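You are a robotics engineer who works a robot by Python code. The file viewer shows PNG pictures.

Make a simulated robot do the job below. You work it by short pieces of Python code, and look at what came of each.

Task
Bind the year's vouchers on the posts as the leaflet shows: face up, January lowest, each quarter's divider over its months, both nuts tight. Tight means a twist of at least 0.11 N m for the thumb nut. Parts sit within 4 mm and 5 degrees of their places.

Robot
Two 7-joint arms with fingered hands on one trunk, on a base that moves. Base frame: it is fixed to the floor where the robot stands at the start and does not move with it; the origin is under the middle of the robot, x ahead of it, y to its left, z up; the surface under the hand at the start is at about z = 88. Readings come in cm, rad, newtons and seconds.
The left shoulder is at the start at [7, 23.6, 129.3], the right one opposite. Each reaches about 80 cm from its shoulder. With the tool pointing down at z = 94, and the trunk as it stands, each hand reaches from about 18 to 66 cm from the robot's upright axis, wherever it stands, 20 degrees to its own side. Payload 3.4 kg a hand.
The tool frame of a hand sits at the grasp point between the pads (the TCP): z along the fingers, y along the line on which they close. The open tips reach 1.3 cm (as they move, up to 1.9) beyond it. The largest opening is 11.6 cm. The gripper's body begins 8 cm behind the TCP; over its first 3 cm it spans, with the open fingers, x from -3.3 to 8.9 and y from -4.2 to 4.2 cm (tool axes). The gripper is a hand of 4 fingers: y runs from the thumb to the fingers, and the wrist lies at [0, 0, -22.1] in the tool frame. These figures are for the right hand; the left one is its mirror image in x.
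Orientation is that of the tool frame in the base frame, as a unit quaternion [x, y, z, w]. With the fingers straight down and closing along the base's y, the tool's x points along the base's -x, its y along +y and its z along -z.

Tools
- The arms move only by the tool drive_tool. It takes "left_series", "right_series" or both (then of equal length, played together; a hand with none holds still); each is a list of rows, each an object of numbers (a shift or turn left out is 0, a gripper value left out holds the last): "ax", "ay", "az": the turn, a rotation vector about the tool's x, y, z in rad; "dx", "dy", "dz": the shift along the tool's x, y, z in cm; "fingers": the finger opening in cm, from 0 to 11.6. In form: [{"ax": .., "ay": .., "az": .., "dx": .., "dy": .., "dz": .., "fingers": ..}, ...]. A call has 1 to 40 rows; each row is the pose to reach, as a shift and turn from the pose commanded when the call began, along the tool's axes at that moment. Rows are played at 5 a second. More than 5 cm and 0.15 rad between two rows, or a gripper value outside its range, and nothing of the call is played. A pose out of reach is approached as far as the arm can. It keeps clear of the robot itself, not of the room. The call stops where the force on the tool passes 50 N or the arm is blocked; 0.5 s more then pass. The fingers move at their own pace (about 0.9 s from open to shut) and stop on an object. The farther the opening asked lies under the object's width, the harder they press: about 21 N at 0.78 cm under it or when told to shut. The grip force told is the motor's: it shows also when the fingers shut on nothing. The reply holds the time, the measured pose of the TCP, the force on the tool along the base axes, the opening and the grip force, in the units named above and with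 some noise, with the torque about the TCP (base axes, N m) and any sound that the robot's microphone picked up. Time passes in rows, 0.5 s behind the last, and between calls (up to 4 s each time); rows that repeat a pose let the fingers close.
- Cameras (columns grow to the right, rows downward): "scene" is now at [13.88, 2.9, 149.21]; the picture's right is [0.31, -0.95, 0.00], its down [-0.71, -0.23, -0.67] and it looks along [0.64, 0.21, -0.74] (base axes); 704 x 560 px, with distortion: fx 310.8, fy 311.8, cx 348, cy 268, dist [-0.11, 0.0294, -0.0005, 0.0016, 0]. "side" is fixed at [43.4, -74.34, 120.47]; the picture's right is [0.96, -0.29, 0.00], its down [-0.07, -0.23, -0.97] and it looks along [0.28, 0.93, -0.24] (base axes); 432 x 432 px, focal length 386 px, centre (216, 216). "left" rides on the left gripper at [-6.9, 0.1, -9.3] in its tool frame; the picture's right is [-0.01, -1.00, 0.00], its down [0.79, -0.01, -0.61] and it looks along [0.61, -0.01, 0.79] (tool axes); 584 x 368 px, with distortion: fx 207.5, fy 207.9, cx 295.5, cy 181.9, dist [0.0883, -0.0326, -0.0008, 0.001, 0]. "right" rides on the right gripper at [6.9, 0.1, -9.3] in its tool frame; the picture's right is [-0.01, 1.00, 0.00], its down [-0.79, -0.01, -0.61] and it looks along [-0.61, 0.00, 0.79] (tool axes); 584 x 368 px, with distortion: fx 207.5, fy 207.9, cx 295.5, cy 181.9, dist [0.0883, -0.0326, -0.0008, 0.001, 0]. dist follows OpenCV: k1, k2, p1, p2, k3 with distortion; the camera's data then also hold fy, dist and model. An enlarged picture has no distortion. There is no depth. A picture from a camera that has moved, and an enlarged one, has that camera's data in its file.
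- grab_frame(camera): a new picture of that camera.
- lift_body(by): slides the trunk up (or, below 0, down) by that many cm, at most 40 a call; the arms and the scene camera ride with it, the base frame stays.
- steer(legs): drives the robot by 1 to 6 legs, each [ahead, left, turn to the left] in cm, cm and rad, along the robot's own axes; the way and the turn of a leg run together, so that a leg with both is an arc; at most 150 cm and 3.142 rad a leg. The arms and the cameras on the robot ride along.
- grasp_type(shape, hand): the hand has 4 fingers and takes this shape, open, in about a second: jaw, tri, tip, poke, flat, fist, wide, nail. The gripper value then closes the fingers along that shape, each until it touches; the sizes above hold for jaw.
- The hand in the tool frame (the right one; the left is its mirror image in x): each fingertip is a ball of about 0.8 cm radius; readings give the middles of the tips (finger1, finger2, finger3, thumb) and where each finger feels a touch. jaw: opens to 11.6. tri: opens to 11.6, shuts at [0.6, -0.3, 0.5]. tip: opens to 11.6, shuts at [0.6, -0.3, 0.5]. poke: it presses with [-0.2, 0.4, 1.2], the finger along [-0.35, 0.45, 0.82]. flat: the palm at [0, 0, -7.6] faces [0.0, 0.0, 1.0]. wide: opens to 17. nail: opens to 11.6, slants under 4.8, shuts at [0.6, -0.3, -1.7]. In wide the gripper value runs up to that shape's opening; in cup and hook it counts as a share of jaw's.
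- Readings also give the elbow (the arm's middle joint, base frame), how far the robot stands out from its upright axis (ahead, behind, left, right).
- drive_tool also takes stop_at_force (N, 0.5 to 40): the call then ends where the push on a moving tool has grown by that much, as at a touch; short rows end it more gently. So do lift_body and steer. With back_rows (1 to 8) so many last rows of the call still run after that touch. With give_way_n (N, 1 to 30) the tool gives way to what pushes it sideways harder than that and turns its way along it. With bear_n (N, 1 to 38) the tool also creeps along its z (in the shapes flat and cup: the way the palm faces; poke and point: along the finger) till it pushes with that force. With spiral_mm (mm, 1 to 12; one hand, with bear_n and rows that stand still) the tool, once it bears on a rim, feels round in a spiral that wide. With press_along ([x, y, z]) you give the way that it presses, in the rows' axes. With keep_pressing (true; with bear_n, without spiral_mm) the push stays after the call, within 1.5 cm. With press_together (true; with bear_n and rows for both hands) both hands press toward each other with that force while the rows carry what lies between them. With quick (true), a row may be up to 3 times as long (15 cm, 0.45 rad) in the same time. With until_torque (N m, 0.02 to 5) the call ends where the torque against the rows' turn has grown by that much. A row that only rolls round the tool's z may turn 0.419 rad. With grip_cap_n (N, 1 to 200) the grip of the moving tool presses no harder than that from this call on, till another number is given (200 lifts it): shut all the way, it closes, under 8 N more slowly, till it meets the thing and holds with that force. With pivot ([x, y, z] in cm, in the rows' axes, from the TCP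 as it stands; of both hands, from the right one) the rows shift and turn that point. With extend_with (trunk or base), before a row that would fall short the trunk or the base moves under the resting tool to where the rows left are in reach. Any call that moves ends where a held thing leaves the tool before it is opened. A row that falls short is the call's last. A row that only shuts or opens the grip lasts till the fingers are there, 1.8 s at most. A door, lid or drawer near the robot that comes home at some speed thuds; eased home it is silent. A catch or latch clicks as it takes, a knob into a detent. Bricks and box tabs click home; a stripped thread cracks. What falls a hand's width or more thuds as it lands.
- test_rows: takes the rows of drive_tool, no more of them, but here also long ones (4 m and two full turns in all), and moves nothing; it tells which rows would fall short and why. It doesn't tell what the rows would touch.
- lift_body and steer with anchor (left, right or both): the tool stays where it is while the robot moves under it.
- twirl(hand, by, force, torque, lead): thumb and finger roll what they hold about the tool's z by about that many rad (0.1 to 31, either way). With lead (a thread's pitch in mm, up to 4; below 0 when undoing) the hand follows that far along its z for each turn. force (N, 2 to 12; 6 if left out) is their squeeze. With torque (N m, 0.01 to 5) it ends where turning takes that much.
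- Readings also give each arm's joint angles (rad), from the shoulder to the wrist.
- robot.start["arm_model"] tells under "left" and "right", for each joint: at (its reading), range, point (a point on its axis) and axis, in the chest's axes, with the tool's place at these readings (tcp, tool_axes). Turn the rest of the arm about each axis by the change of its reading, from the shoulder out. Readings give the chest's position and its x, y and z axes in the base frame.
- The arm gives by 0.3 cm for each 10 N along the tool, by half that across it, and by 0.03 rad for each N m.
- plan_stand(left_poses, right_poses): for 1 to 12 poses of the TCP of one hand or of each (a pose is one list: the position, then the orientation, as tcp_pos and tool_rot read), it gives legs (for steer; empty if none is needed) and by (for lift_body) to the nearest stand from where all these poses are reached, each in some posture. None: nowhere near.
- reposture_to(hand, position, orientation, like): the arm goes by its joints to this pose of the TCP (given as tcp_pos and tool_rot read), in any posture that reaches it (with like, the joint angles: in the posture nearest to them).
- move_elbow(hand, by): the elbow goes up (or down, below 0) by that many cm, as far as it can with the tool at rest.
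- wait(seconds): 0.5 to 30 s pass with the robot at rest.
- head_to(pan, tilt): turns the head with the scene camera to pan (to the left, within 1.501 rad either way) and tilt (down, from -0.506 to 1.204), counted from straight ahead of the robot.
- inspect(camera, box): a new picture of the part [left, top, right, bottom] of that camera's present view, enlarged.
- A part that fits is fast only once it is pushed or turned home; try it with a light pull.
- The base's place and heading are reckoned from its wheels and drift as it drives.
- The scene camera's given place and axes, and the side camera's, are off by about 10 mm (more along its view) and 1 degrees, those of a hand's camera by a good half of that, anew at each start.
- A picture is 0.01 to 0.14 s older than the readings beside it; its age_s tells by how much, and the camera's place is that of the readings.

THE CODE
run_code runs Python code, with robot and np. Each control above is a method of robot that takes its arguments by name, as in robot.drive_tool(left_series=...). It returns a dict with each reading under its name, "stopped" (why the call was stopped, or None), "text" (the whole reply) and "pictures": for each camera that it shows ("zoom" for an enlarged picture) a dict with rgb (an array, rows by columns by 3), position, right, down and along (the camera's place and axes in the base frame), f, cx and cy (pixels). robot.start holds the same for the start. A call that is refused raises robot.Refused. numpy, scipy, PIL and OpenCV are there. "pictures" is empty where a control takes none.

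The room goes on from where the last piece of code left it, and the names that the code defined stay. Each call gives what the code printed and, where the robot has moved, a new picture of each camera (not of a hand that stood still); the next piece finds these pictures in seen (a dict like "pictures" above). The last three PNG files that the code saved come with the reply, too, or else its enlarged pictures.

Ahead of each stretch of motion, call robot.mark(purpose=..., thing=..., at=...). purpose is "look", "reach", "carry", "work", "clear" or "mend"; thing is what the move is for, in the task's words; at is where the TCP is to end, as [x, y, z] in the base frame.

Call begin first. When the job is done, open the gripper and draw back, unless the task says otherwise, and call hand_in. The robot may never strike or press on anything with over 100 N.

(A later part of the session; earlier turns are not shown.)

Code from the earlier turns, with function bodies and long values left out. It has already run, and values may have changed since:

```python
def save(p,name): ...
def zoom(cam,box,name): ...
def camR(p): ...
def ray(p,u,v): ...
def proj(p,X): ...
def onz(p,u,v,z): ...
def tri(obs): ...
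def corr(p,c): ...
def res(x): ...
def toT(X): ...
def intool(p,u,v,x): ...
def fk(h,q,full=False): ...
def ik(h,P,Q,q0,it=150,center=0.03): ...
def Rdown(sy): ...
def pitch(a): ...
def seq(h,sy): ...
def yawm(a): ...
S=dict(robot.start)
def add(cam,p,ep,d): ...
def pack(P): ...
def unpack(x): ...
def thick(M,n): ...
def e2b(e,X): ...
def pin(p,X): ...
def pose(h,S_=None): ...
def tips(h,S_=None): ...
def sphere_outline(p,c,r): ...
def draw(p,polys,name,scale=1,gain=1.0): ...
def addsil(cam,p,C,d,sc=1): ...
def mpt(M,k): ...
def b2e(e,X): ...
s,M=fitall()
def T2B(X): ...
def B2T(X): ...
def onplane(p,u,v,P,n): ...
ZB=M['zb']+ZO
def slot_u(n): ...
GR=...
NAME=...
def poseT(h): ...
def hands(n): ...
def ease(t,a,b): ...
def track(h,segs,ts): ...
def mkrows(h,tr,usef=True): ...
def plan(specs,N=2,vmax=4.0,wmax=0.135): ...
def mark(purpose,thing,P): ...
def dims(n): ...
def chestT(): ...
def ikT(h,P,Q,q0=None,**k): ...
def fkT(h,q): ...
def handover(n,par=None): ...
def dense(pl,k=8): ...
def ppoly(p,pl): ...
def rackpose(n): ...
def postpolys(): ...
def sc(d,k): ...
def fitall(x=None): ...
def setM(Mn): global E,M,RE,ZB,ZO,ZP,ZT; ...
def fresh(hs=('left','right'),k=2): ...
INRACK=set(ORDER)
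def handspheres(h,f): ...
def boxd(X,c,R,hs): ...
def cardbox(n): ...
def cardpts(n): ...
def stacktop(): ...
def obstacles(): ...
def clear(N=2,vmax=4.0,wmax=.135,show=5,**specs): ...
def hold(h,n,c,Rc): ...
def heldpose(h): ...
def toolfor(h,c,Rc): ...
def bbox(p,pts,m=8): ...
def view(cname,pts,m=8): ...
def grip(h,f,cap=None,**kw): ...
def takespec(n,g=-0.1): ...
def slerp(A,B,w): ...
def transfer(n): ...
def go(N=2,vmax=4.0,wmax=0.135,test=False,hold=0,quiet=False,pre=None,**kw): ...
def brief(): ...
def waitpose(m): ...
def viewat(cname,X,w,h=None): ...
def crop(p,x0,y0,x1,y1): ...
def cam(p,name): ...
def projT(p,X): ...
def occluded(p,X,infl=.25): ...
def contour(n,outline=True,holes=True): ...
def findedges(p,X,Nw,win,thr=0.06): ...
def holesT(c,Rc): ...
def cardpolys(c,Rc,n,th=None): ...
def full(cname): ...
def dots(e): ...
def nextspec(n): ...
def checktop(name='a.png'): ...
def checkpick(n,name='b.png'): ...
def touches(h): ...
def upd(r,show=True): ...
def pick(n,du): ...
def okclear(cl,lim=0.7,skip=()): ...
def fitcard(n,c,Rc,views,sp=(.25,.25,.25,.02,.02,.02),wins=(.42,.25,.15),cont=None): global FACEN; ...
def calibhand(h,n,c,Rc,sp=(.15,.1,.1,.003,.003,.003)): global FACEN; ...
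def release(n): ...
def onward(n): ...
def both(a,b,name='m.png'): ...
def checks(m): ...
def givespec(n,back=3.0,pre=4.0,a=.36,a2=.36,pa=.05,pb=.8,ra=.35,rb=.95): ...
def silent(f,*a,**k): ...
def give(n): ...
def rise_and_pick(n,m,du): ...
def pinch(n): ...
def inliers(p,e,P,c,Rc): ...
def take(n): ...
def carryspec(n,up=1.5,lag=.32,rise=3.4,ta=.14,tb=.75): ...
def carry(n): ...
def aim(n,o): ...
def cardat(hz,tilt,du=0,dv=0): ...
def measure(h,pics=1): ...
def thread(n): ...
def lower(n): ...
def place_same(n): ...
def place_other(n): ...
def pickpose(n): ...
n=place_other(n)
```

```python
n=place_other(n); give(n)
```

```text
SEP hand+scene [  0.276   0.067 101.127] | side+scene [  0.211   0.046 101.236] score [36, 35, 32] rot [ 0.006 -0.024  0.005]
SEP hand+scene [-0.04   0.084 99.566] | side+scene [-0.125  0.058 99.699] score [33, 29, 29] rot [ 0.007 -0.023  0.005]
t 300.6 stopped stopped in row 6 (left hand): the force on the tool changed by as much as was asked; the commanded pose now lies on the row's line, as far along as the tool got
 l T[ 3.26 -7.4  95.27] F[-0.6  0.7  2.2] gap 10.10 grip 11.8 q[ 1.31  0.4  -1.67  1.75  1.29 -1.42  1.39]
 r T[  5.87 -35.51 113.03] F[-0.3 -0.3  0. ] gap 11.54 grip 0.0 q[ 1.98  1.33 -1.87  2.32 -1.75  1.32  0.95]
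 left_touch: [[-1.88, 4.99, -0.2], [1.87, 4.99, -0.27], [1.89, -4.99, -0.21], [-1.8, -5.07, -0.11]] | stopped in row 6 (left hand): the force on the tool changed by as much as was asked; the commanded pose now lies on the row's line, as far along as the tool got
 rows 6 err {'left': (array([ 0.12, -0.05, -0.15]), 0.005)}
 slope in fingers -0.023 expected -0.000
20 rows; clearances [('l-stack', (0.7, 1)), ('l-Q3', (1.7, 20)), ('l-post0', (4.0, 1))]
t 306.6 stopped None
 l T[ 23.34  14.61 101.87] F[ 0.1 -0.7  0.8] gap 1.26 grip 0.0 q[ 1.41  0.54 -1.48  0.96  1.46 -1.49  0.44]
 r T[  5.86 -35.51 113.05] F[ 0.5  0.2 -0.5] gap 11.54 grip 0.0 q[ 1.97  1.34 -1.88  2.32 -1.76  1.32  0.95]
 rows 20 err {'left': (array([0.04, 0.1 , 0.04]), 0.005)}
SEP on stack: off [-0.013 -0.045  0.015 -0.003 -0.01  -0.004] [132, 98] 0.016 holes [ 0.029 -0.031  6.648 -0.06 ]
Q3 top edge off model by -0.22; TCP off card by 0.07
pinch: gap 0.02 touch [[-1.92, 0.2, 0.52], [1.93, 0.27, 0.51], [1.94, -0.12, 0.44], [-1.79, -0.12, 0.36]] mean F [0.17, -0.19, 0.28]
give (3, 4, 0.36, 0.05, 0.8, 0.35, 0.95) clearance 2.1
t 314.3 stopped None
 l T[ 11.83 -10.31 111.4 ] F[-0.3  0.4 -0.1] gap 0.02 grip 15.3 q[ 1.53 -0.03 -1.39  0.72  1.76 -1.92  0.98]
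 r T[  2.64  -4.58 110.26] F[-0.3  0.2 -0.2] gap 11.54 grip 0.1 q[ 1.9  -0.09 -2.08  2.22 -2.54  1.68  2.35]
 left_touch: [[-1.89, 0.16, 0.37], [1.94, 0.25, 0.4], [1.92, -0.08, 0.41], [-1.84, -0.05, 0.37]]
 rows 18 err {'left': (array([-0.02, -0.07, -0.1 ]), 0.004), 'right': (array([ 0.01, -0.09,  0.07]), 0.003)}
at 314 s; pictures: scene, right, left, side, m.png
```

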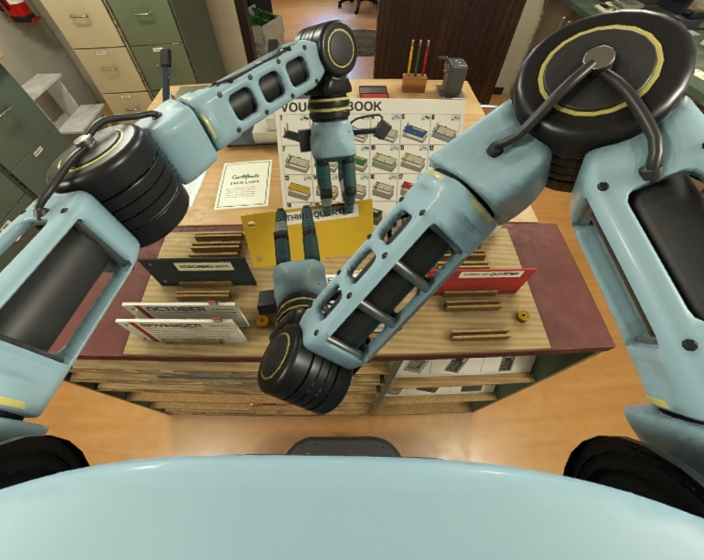

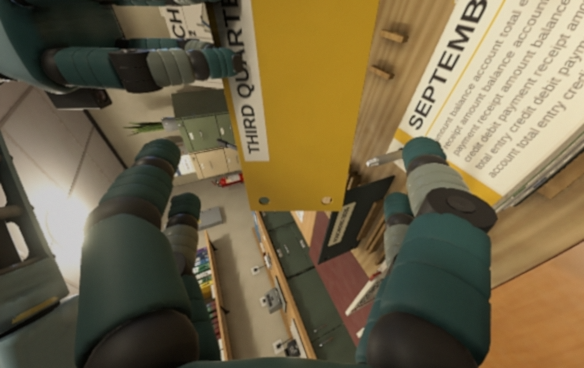

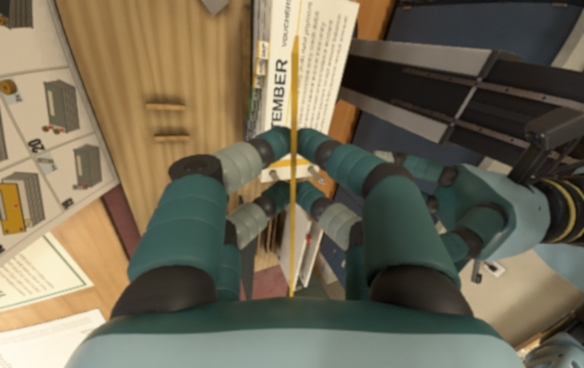

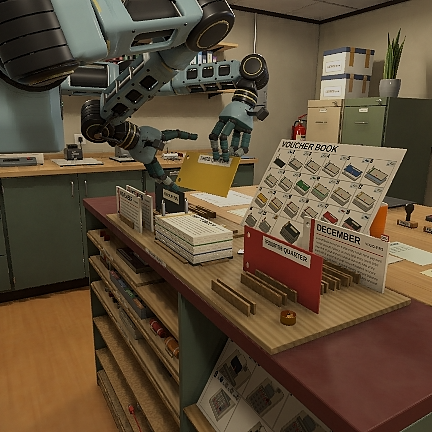

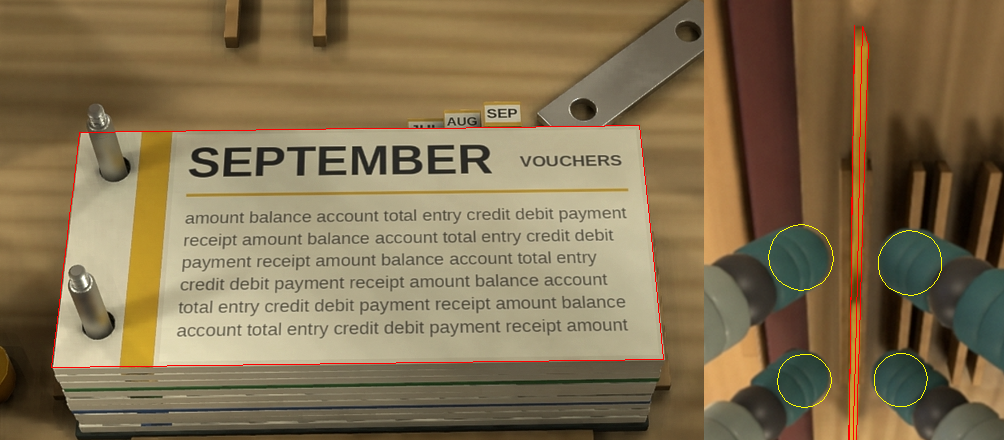

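```python
take(n); carry(n); o=measure(hands(n)[1])
```

```text
Q3 in giver [ 0.093 -0.075 -0.009 -0.002  0.004  0.014] [96, 106] 0.042
take: gap 9.71 touch [[1.9, 4.99, -0.21], [-1.96, 5.0, -0.22], [-1.87, -5.04, 0.02], [1.87, -4.99, 0.05]] F [0.04, 0.27, 0.13]
card in taker [ 2.152  0.096 -0.167] tilt [0.002 0.008 0.006]
carry {'lag': 0.42, 'rise': 4.2, 'tb': 0.68} [('l-heldQ3', (0.7, 1)), ('hands', (0.9, 10)), ('l-OCT', (1.7, 28))]
t 324.8 stopped None
 l T[  0.31  25.77 101.76] F[-0.6 -1.  -0.7] gap 1.24 grip 0.2 q[ 1.39  1.52 -1.59  2.12  1.46 -1.41  0.63]
 r T[  3.22  -7.51 101.36] F[ 0.7 -0.1  0. ] gap 9.75 grip 11.9 q[ 1.66  0.19 -1.86  1.66 -1.5   1.29  1.43]
 right_touch: [[1.93, 5.0, -0.15], [-1.93, 5.01, -0.08], [-1.84, -4.98, -0.03], [1.75, -4.93, 0.14]]
 rows 29 err {'left': (array([ 0.19,  0.05, -0.07]), 0.004), 'right': (array([-0.09, -0.14, -0.09]), 0.007)}
Q3 hand+scene [ -0.104   0.091 101.342] | side+scene [ -0.067   0.097 101.288] score [14, 31, 30] rot [0.005 0.015 0.008]
at 325 s; pictures: scene, right, left, side, m.png
```

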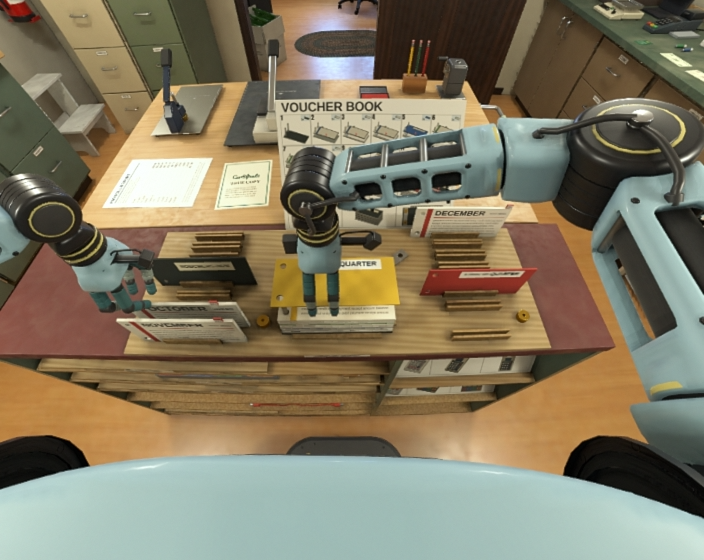

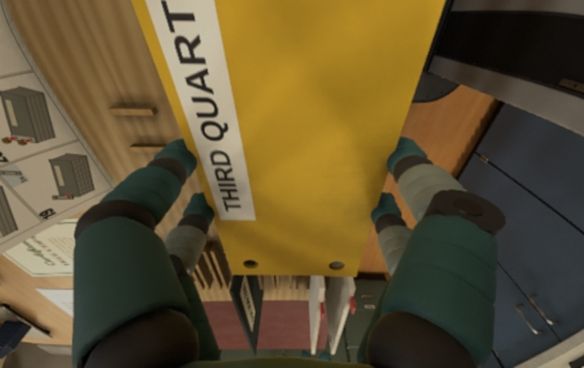

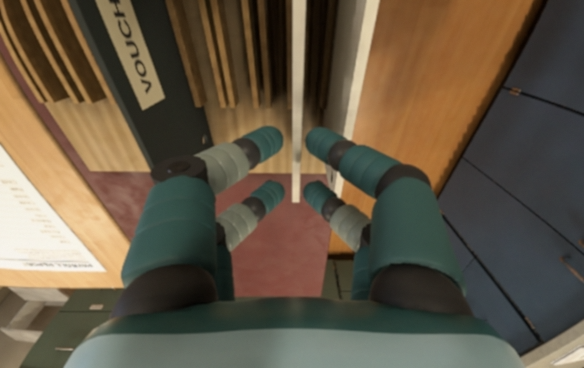

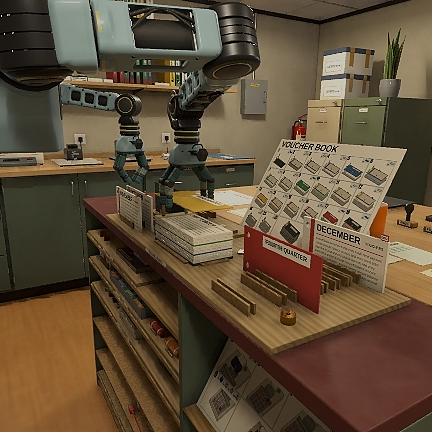

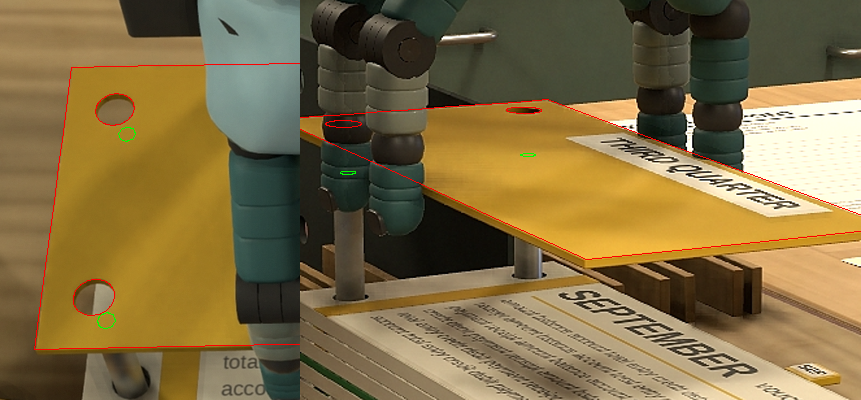

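```python
def pinch(n):
    pk=hands(n)[0]; grip(pk,0,20 if abs(GR[n][0]-11)>4.9 else 15); print('pinch: gap',S[pk+'_finger_gap'],'grip',S[pk+'_finger_force'],'touch',S.get(pk+'_touch'),'mean F',S.get(pk+'_mean force'))
    fresh([pk],1); c0,R0=rackpose(n); c0[0]=poseT(pk)[0][0]; hold(pk,n,c0,R0); INRACK.discard(n)
    if touches(pk)<4: raise Exception('not all fingers touch')
def pick(n,du):
    pk,pl=hands(n); P,Q=pickpose(n); P[0]+=du; mark('reach',NAME[n],P); p=poseT(pk)[0]
    go(N=4,stop_at_force=8,quiet=True,**{pk:[(np.r_[P[:2],p[2]],Q,None,0,.55),(P,None,None,0,1)]})
    if S['stopped']: brief(); raise Exception('stopped on the way down')
    pinch(n)
n=place_same(n); give(n)
```

```text
OCT top edge off model by -0.06; TCP off card by 0.10
Q3 hand+scene [ -0.103   0.09  101.341] | side+scene [ -0.067   0.096 101.288] score [15, 32, 29] rot [0.005 0.015 0.008]
Q3 hand+scene [ 0.018  0.056 99.469] | side+scene [ 0.077  0.073 99.368] score [-18, 37, 27] rot [ 0.003  0.013 -0.002]
t 328.7 stopped stopped in row 5 (right hand): the force on the tool changed by as much as was asked; the commanded pose now lies on the row's line, as far along as the tool got
 l T[  0.31  25.74 101.78] F[ 0.2 -0.1 -0.4] gap 1.24 grip 0.2 q[ 1.39  1.52 -1.58  2.12  1.46 -1.41  0.63]
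 r T[ 3.29 -7.8  96.05] F[1.3 0.3 0.8] gap 9.73 grip 12.3 q[ 1.57  0.17 -1.94  1.62 -1.6   1.2   1.44]
 right_touch: [[1.9, 4.88, 0.05], [-1.96, 5.03, -0.01], [-1.87, -4.97, 0.11], [1.83, -4.99, 0.04]] | stopped in row 5 (right hand): the force on the tool changed by as much as was asked; the commanded pose now lies on the row's line, as far along as the tool got
 rows 5 err {'right': (array([-0.01, -0.31,  0.18]), 0.007)}
 slope in fingers -0.001 expected 0.000
6 rows; clearances [('l-NOV', (0.1, 6)), ('l-OCT', (0.2, 5)), ('r-stack', (0.8, 1))]
pinch: gap 0.42 grip 20.0 touch [[-1.83, 0.26, 0.33], [1.8, 0.36, 0.39], [1.85, -0.28, 0.44], [-1.85, -0.31, 0.3]] mean F [-0.07, 0.07, 0.33]
Q3 on stack: off [-0.041 -0.097  0.005 -0.    -0.01  -0.001] [124, 99] 0.015 holes [-0.032 -0.093  6.588 -0.1  ]
give (2, 4, 0.48, 0.15, 0.95, 0.35, 1) clearance 1.7
t 337.9 stopped None
 l T[  9.45   3.14 111.66] F[ 0.3  0.  -0.8] gap 0.44 grip 19.8 q[ 1.57  0.5  -1.52  1.28  1.92 -1.87  0.99]
 r T[  2.93  -4.82 110.12] F[-0.1  0.2 -0.4] gap 11.53 grip 0.1 q[ 1.96 -0.13 -2.13  2.21 -2.51  1.64  2.42]
 left_touch: [[-1.8, 0.3, 0.42], [1.86, 0.29, 0.44], [1.89, -0.26, 0.39], [-1.79, -0.31, 0.33]]
 rows 21 err {'left': (array([ 0.18, -0.16, -0.03]), 0.007), 'right': (array([-0.06, -0.25, -0.07]), 0.005)}
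at 338 s; pictures: scene, right, left, side, m.png
```

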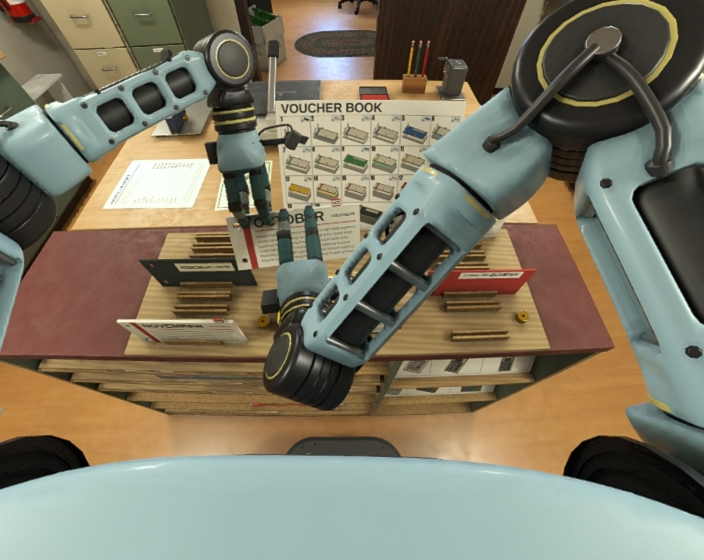

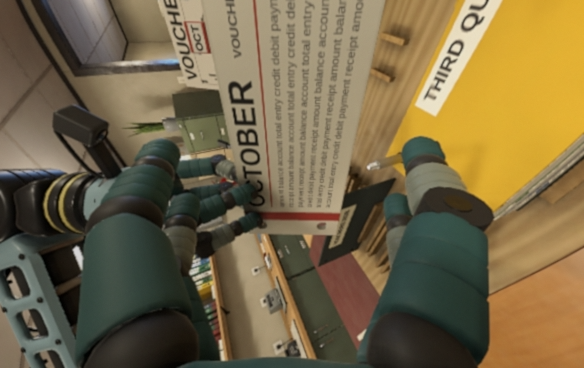

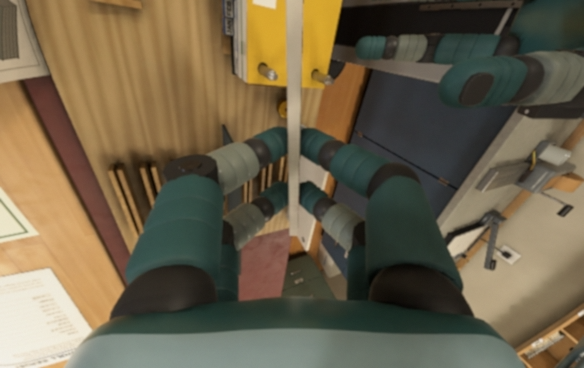

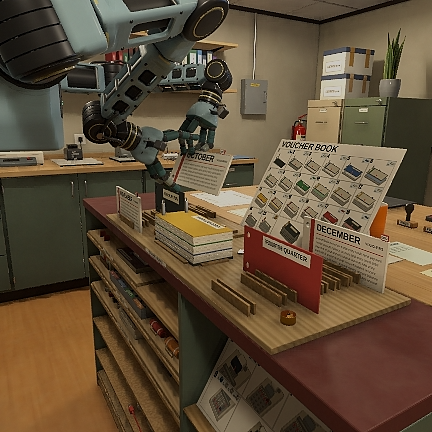

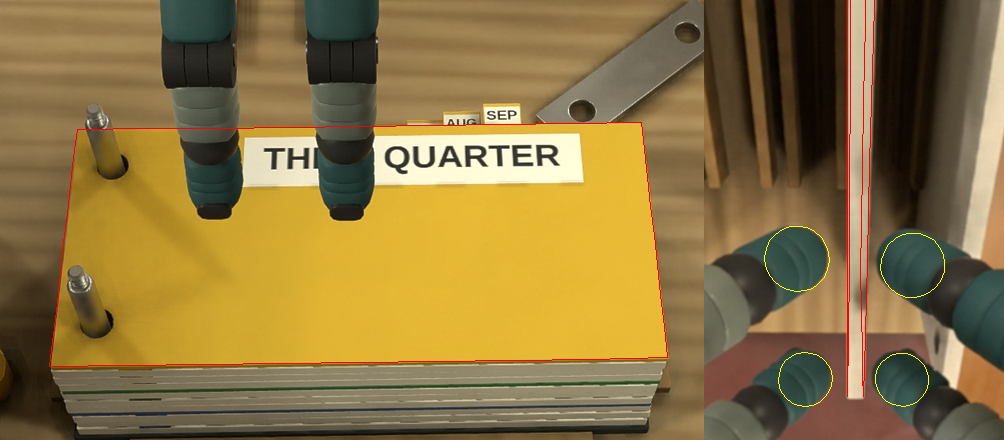

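```python
take(n); carry(n); o=measure(hands(n)[1])
```

```text
OCT in giver [ 0.03   0.1   -0.007 -0.001  0.    -0.019] [95, 84] 0.044
take: gap 9.63 touch [[1.84, 5.06, -0.03], [-1.75, 5.0, 0.14], [-1.86, -5.09, -0.01], [1.86, -5.0, -0.09]] F [0.02, 0.17, 0.1]
card in taker [-0.102 -0.145 -0.071] tilt [ 0.001 -0.002 -0.004]
carry {} [('l-heldOCT', (0.4, 1)), ('hands', (0.9, 1)), ('OCT-post0', (1.5, 22))]
t 346.3 stopped None
 l T[ -3.13  25.1  101.88] F[-0.8  0.2  0.2] gap 1.22 grip 0.1 q[ 1.49  1.61 -1.71  2.26  1.43 -1.4   0.68]
 r T[  3.31  -9.78 101.7 ] F[ 0.3  0.2 -0.5] gap 9.60 grip 11.7 q[ 1.76  0.25 -1.95  1.73 -1.44  1.21  1.42]
 right_touch: [[1.93, 5.03, 0.02], [-1.87, 5.02, 0.15], [-1.85, -4.99, 0.08], [1.97, -5.09, 0.11]]
 rows 23 err {'left': (array([0.08, 0.18, 0.05]), 0.006), 'right': (array([ 0.  , -0.15,  0.02]), 0.002)}
OCT hand+scene [  0.15    0.202 101.331] | side+scene [  0.113   0.197 101.358] score [45, 41, 37] rot [-0.014 -0.006 -0.015]
at 346 s; pictures: scene, right, left, side, m.png
```

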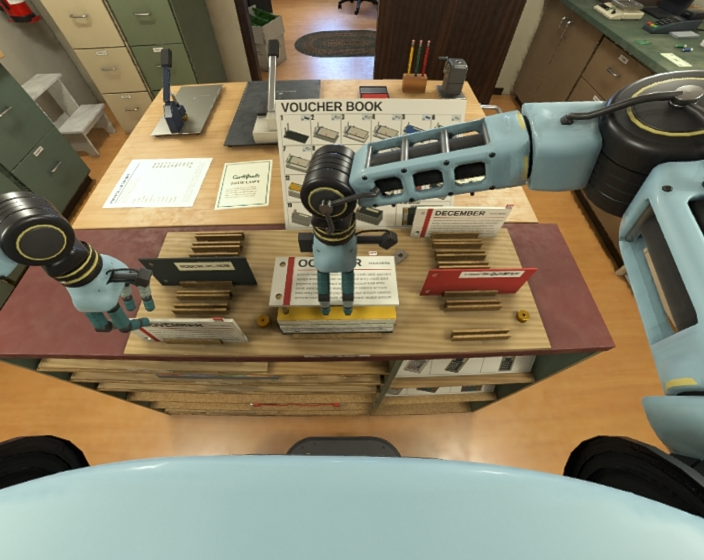

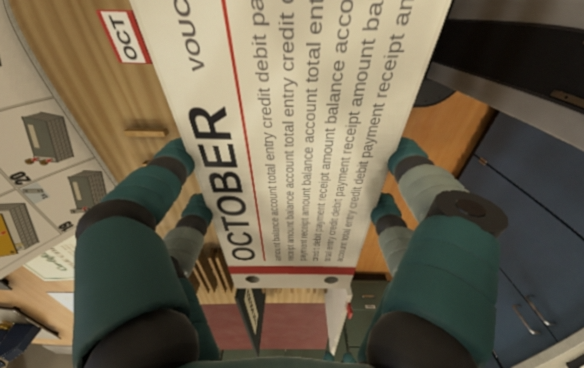

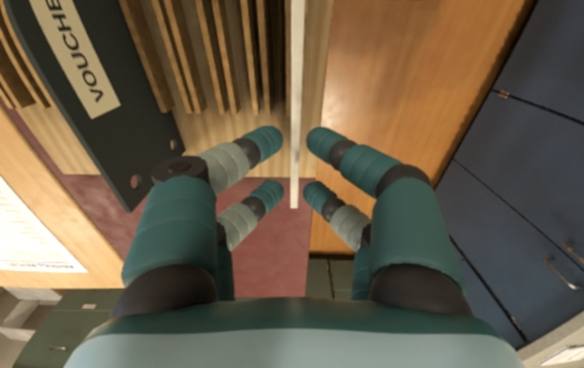

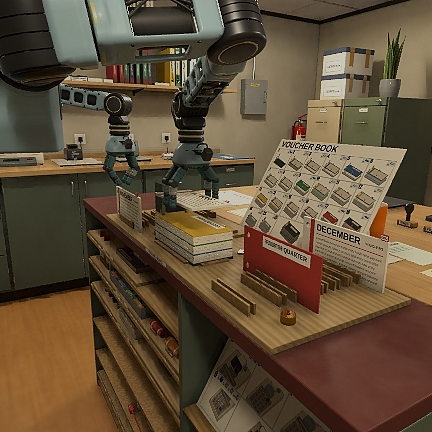

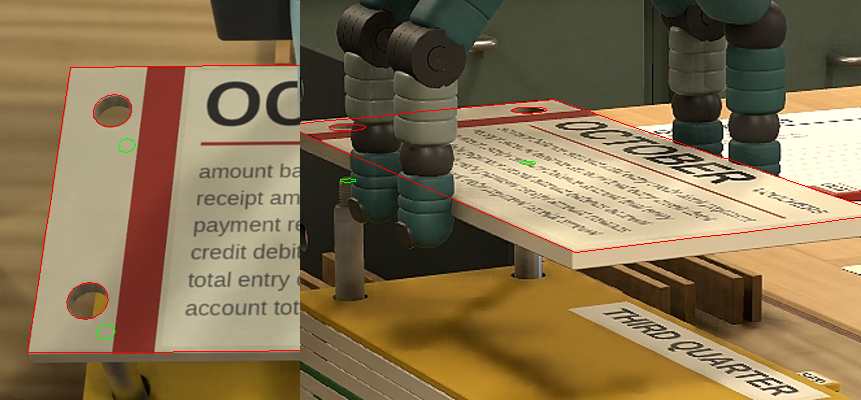

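```python
n=place_same(n); give(n)
```

```text
NOV top edge off model by -0.12; TCP off card by 0.01
OCT hand+scene [  0.15    0.202 101.33 ] | side+scene [  0.112   0.197 101.36 ] score [45, 41, 37] rot [-0.014 -0.006 -0.015]
OCT hand+scene [ 0.057 -0.002 99.499] | side+scene [-0.005 -0.017 99.587] score [36, 36, 32] rot [-0.015 -0.004 -0.006]
t 349.5 stopped None
 l T[ -2.93  25.06 101.73] F[ 0.1  0.4 -0.8] gap 1.23 grip 0.1 q[ 1.49  1.61 -1.71  2.26  1.43 -1.4   0.68]
 r T[  3.31 -10.08  96.64] F[-0.5  0.3  0.2] gap 9.61 grip 12.2 q[ 1.67  0.22 -2.01  1.68 -1.52  1.14  1.4 ]
 right_touch: [[1.88, 5.1, -0.05], [-1.87, 4.92, 0.18], [-1.93, -5.05, 0.09], [1.88, -5.02, 0.13]]
 rows 5 err {'right': (array([-0.09, -0.09,  0.08]), 0.005)}
 slope in fingers -0.025 expected 0.000
6 rows; clearances [('l-NOV', (0.2, 6)), ('r-stack', (0.8, 1)), ('r-post6', (6.6, 1))]
pinch: gap 0.22 grip 19.6 touch [[-1.92, 0.18, 0.46], [1.86, 0.14, 0.54], [1.95, -0.33, 0.41], [-1.8, -0.41, 0.43]] mean F [0.17, 0.11, 0.36]
OCT on stack: off [ 0.041 -0.054 -0.003 -0.002 -0.011  0.003] [125, 97] 0.013 holes [ 0.013 -0.064  6.632 -0.044]
give (2, 4, 0.48, 0.15, 0.95, 0.35, 1) clearance 1.9
t 358.0 stopped None
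 l T[  9.86   2.62 112.03] F[-0.9 -0.4 -0.6] gap 0.21 grip 19.2 q[ 1.59  0.47 -1.53  1.24  1.94 -1.87  0.99]
 r T[  3.07  -5.78 110.17] F[ 0.1 -0.6  1. ] gap 11.59 grip 0.1 q[ 2.06 -0.15 -2.16  2.25 -2.46  1.58  2.49]
 left_touch: [[-1.84, 0.31, 0.46], [1.86, 0.16, 0.44], [1.92, -0.39, 0.45], [-1.84, -0.32, 0.38]]
 rows 21 err {'left': (array([0.34, 0.27, 0.1 ]), 0.006), 'right': (array([-0.06, -0.22, -0.02]), 0.004)}
at 358 s; pictures: scene, right, left, side, m.png
```

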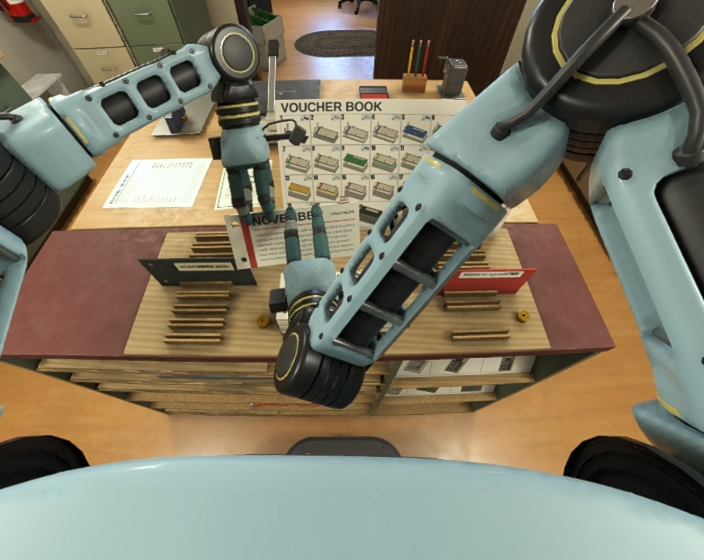

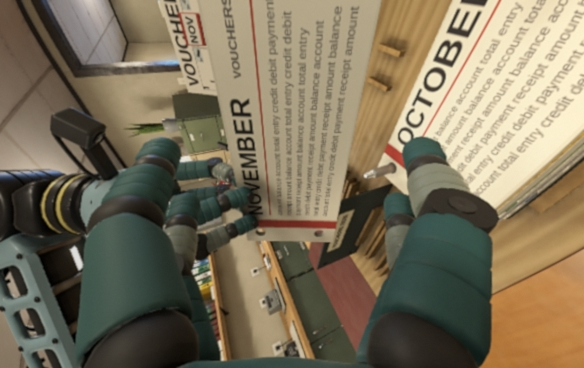

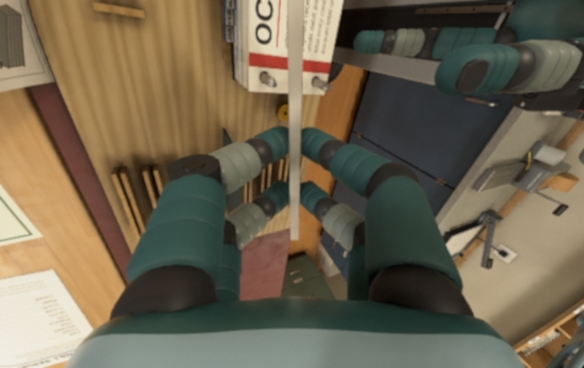

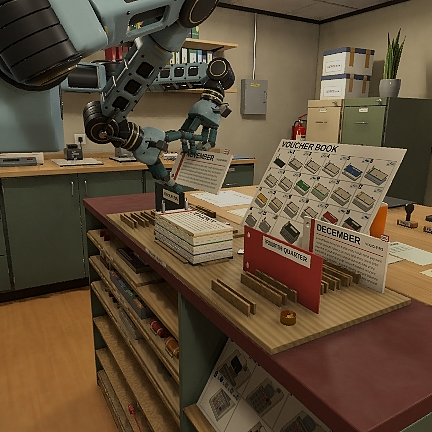

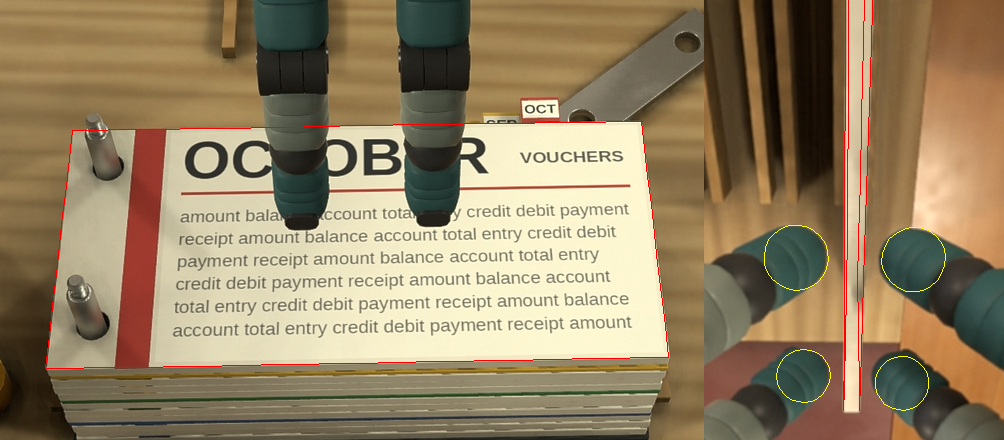

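```python
take(n); carry(n); o=measure(hands(n)[1])
```

```text
NOV in giver [-0.046 -0.044 -0.009 -0.001  0.004 -0.015] [104, 106] 0.033
take: gap 10.11 touch [[1.9, 5.08, -0.3], [-1.82, 4.99, -0.33], [-1.83, -5.04, -0.25], [1.88, -4.99, -0.3]] F [-0.02, -0.13, -0.05]
card in taker [-1.358  0.055 -0.412] tilt [-0.005 -0.    -0.001]
carry {} [('l-heldNOV', (0.4, 1)), ('hands', (1.2, 1)), ('NOV-post0', (1.5, 22))]
t 366.3 stopped None
 l T[  6.19  16.53 112.86] F[-0.4  0.2  0.4] gap 11.62 grip 0.1 q[ 1.68  1.4  -1.57  2.32  1.38 -1.37  0.89]
 r T[  3.16 -10.94 101.31] F[ 0.6 -0.8 -0.4] gap 10.28 grip 12.5 q[ 1.83  0.25 -2.04  1.76 -1.39  1.14  1.4 ]
 right_touch: [[1.95, 4.96, -0.24], [-1.94, 5.05, -0.3], [-1.9, -5.03, -0.15], [1.93, -5.03, -0.16]]
 rows 23 err {'left': (array([ 0.19,  0.03, -0.14]), 0.004), 'right': (array([-0.15, -0.05, -0.07]), 0.004)}
NOV hand+scene [  0.053   0.124 101.188] | side+scene [  0.053   0.126 101.163] score [46, 44, 38] rot [-0.013 -0.008 -0.009]
at 366 s; pictures: scene, right, left, side, m.png
```

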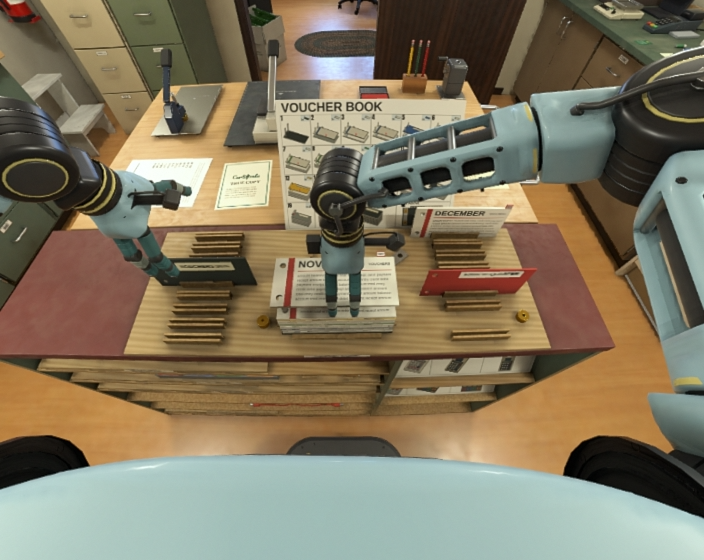

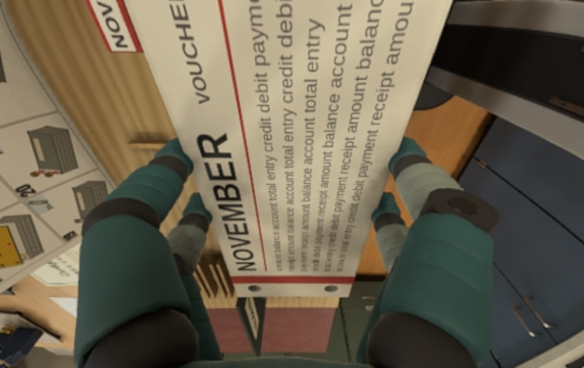

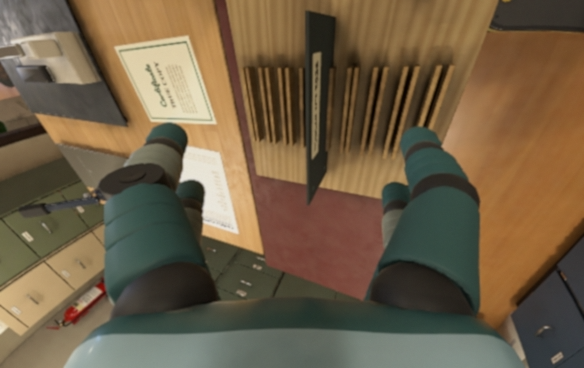

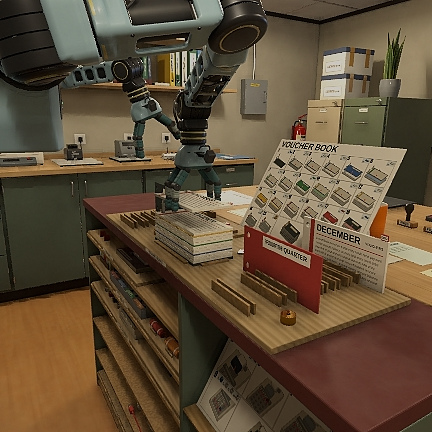

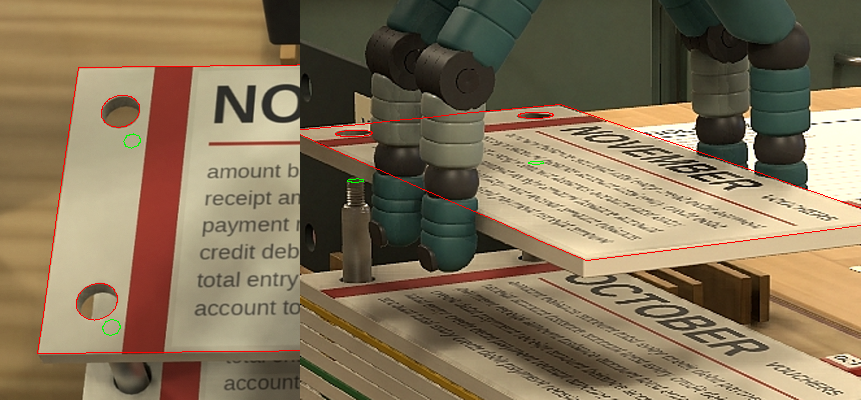

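```python
X,e=tri([(cam(seen['scene'],'scene'),465,99),(cam(seen['side'],'side'),407,148)]); X=B2T(X); lean=np.degrees(np.arctan2(X[0]-26,X[2]-ZB)); print(X,e,lean)
if lean>22:
    n=place_other(n); give(n)
```

```text
[ 41.482 -38.329 114.719] [0.06, 0.06] 31.248793034913415
NOV hand+scene [  0.053   0.124 101.188] | side+scene [  0.054   0.126 101.163] score [46, 44, 38] rot [-0.013 -0.008 -0.009]
NOV hand+scene [-0.035 -0.013 99.524] | side+scene [-0.02  -0.009 99.522] score [46, 42, 34] rot [-0.013 -0.006 -0.   ]
t 369.1 stopped None
 l T[  6.19  16.56 112.84] F[ 0.1 -0.5  0.1] gap 11.62 grip 0.0 q[ 1.69  1.4  -1.56  2.32  1.39 -1.38  0.89]
 r T[  3.32 -11.15  97.1 ] F[0.9 0.5 1.2] gap 10.28 grip 12.0 q[ 1.77  0.22 -2.11  1.73 -1.44  1.05  1.41]
 right_touch: [[1.88, 4.99, -0.31], [-1.92, 5.01, -0.21], [-1.86, -5.04, -0.24], [1.9, -5.03, -0.16]]
 rows 4 err {'right': (array([ 0.  , -0.2 ,  0.17]), 0.008)}
 slope in fingers -0.003 expected -0.000
26 rows; clearances [('r-stack', (0.8, 1)), ('r-DECtab', (1.4, 26)), ('r-DEC', (1.7, 26))]
t 376.8 stopped None
 l T[  6.14  16.38 112.82] F[-0.4  0.1  0.2] gap 11.62 grip 0.0 q[ 1.68  1.4  -1.57  2.32  1.38 -1.37  0.89]
 r T[ 23.2  -44.37 101.93] F[ 0.2 -0.1 -0.2] gap 1.18 grip 0.1 q[ 1.64  0.58 -2.01  0.82 -1.25  1.32  0.17]
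 rows 26 err {'right': (array([-0.07, -0.04,  0.1 ]), 0.006)}
NOV on stack: off [ 0.046 -0.004 -0.014 -0.003 -0.009 -0.002] [134, 97] 0.017 holes [ 0.063  0.002  6.683 -0.01 ]
DEC top edge off model by -0.02; TCP off card by 0.04
pinch: gap 0.3 grip 19.7 touch [[1.87, 0.24, 0.37], [-1.86, 0.26, 0.43], [-1.95, -0.25, 0.42], [1.9, -0.33, 0.38]] mean F [0.05, 0.04, 0.11]
give (0, 4, 0.36, 0.05, 0.8, 0.35, 0.95) clearance 1.4
t 384.5 stopped None
 l T[  3.88 -13.01 109.83] F[-0.2  0.  -0.2] gap 11.62 grip 0.1 q[ 1.65  0.22 -1.99  2.31  0.35 -1.7   2.03]
 r T[  7.86 -21.25 112.82] F[ 0.3  0.2 -0.7] gap 0.30 grip 20.3 q[ 1.87  0.42 -1.95  1.29 -0.84  1.68  0.97]
 right_touch: [[1.9, 0.33, 0.41], [-1.87, 0.32, 0.36], [-1.88, -0.28, 0.36], [1.93, -0.29, 0.39]]
 rows 18 err {'left': (array([ 0.11,  0.04, -0.49]), 0.008), 'right': (array([-0.04, -0.25,  0.15]), 0.007)}
at 385 s; pictures: scene, right, left, side, m.png
```

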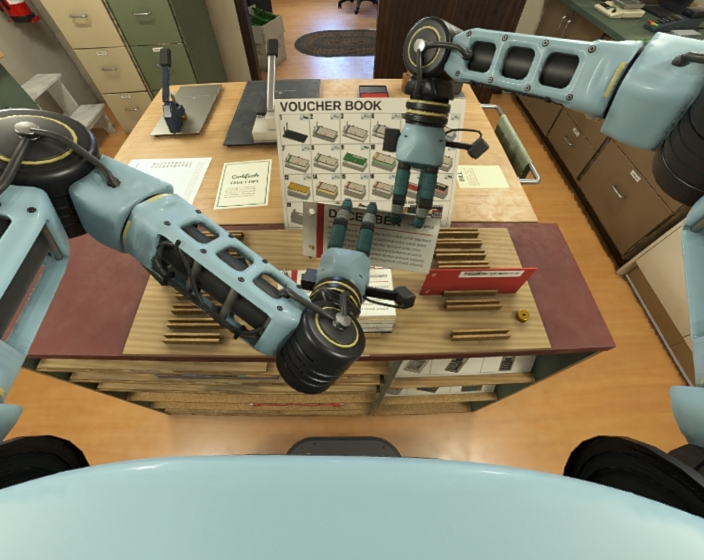

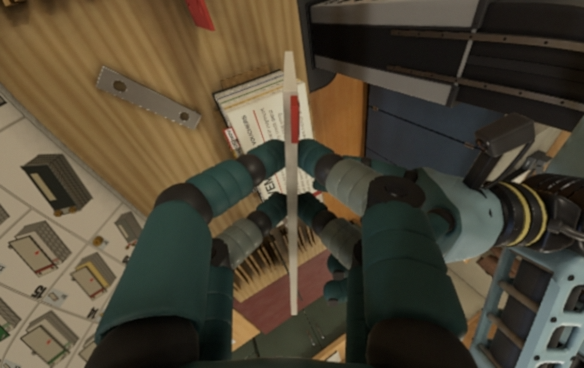

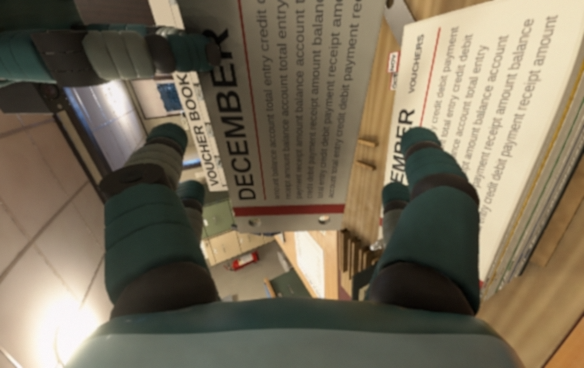

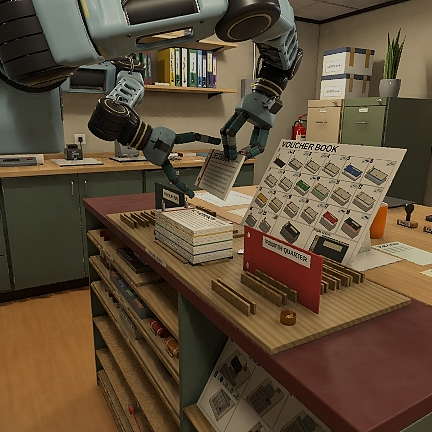

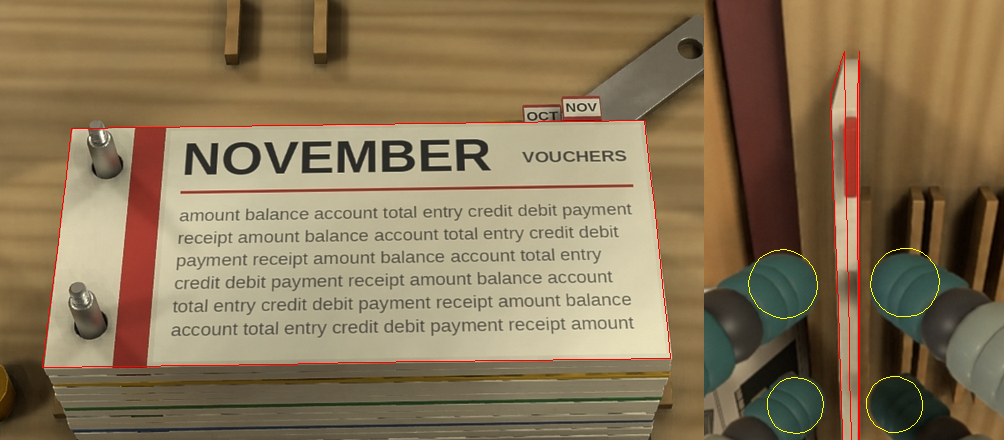

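```python
take(n); carry(n); o=measure(hands(n)[1])
```

```text
DEC in giver [-0.048 -0.119  0.003  0.    -0.009  0.02 ] [104, 96] 0.038
take: gap 10.47 touch [[-1.93, 4.94, -0.36], [1.95, 4.95, -0.21], [1.98, -5.1, -0.24], [-1.8, -5.1, -0.21]] F [0.02, 0.32, -0.03]
card in taker [-1.296 -0.107  0.078] tilt [-0.001  0.001  0.001]
carry {} [('r-heldDEC', (0.7, 1)), ('DEC-post0', (1.5, 22)), ('DEC-post6', (1.5, 22))]
t 393.4 stopped None
 l T[  3.46  -8.35 101.22] F[0.6 0.2 0.4] gap 10.43 grip 12.3 q[ 1.48  0.39 -1.69  1.79  1.45 -1.44  1.43]
 r T[  6.61 -44.34 101.62] F[-0.  -0.2 -0.2] gap 1.23 grip 0.0 q[ 1.91  1.19 -2.17  1.85 -1.52  1.27  0.59]
 left_touch: [[-1.91, 5.0, -0.24], [1.89, 5.03, -0.14], [1.89, -5.01, -0.23], [-1.8, -5.05, -0.09]]
 rows 23 err {'left': (array([ 0.15, -0.12, -0.2 ]), 0.007), 'right': (array([-0.17, -0.01, -0.21]), 0.003)}
DEC hand+scene [  0.265  -0.042 100.925] | side+scene [  0.211  -0.063 101.045] score [34, 33, 32] rot [-0.006 -0.027 -0.005]
at 393 s; pictures: scene, right, left, side, m.png
```

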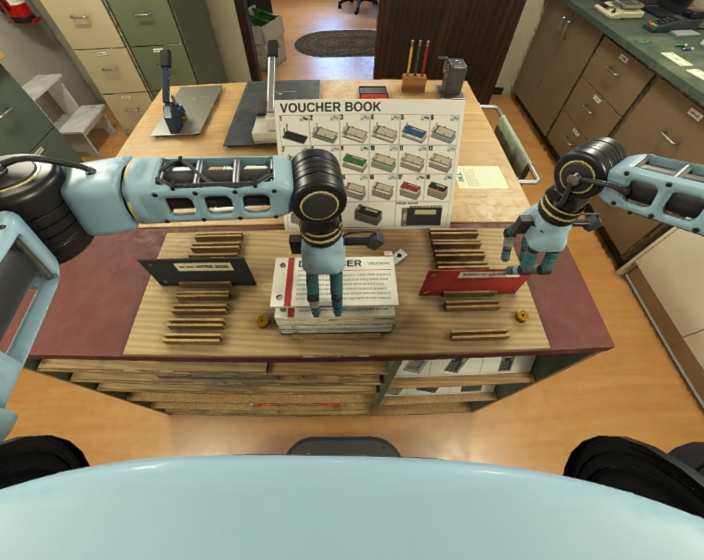

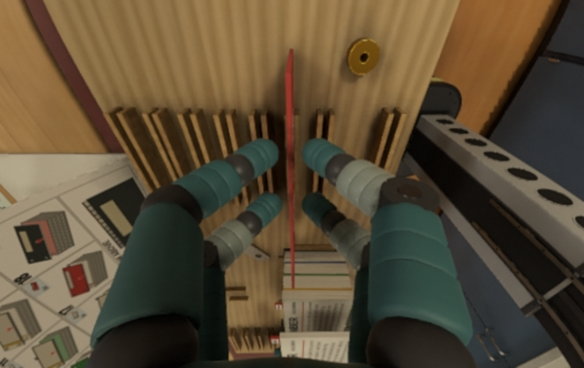

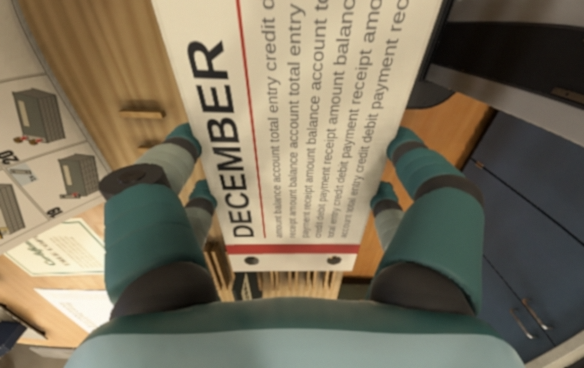

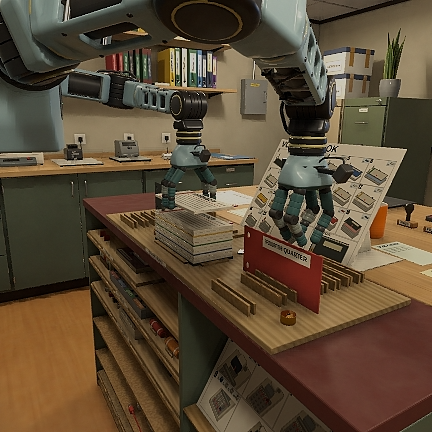

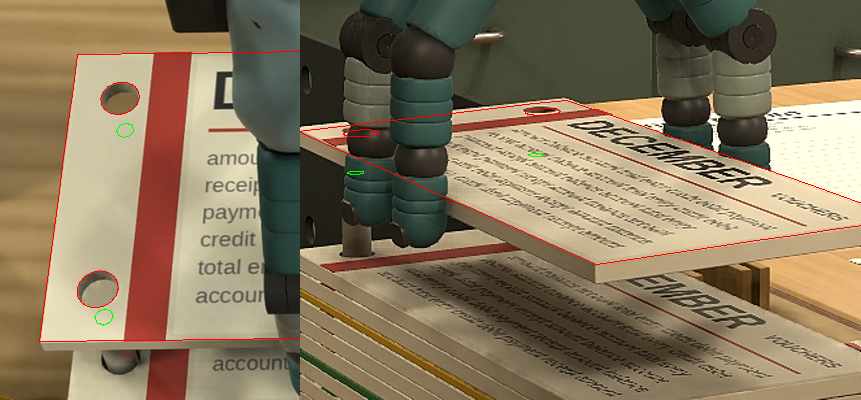

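```python
nut2_r=cam(robot.inspect(camera='right',box=[315,25,413,87])['pictures']['zoom'],'right'); nut2_s=cam(robot.inspect(camera='scene',box=[470,270,587,363])['pictures']['zoom'],'scene'); nut2_d=cam(robot.inspect(camera='side',box=[252,282,324,354])['pictures']['zoom'],'side')
lf=robot.inspect(camera='scene',box=[345,165,462,240])['pictures']['zoom']
n=place_same(n); give(n); save(lf,'lf.png')
```

```text
Q4 top edge off model by 0.06; TCP off card by -0.16
DEC hand+scene [  0.264  -0.042 100.926] | side+scene [  0.221  -0.061 101.034] score [33, 33, 32] rot [-0.007 -0.027 -0.005]
DEC hand+scene [-0.017  0.051 99.731] | side+scene [-0.076  0.032 99.829] score [38, 37, 34] rot [ 0.006 -0.024  0.004]
t 396.4 stopped None
 l T[ 3.2  -8.31 97.68] F[-0.5  0.3  1.8] gap 10.42 grip 12.5 q[ 1.45  0.37 -1.75  1.75  1.42 -1.37  1.43]
 r T[  6.59 -44.32 101.63] F[ 0.3 -0.2  0.4] gap 1.23 grip 0.0 q[ 1.92  1.2  -2.17  1.85 -1.52  1.28  0.59]
 left_touch: [[-1.89, 4.99, -0.19], [1.84, 4.99, -0.02], [1.98, -4.96, -0.09], [-1.84, -4.99, 0.05]]
 rows 4 err {'left': (array([ 0.05,  0.  , -0.05]), 0.011)}
 slope in fingers 0.004 expected 0.000
6 rows; clearances [('r-Q4', (0.4, 6)), ('l-stack', (0.6, 1)), ('l-post6', (5.3, 1))]
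pinch: gap 0.01 grip 20.2 touch [[1.85, 0.19, 0.53], [-1.92, 0.24, 0.38], [-1.91, -0.07, 0.39], [1.81, -0.11, 0.43]] mean F [0.18, -0.23, 0.16]
DEC on stack: off [-0.014 -0.049  0.002 -0.002 -0.012  0.002] [128, 96] 0.013 holes [-0.034 -0.056  6.586 -0.042]
give (2, 4, 0.48, 0.15, 0.95, 0.35, 1) clearance 2.1
t 405.9 stopped None
 l T[  3.94 -12.83 110.29] F[0.1 0.4 0.1] gap 11.59 grip 0.1 q[ 1.73  0.19 -2.03  2.31  0.39 -1.68  2.1 ]
 r T[  9.59 -21.63 112.1 ] F[ 0.3  0.4 -2.1] gap 0.01 grip 19.6 q[ 1.82  0.39 -1.93  1.19 -0.88  1.7   0.92]
 right_touch: [[1.92, 0.21, 0.44], [-1.86, 0.17, 0.46], [-1.96, -0.12, 0.43], [1.81, -0.12, 0.37]]
 rows 21 err {'left': (array([ 0.16,  0.22, -0.03]), 0.004), 'right': (array([-0.08,  0.03,  0.16]), 0.008)}
at 406 s; pictures: scene, right, left, side, m.png, lf.png
```

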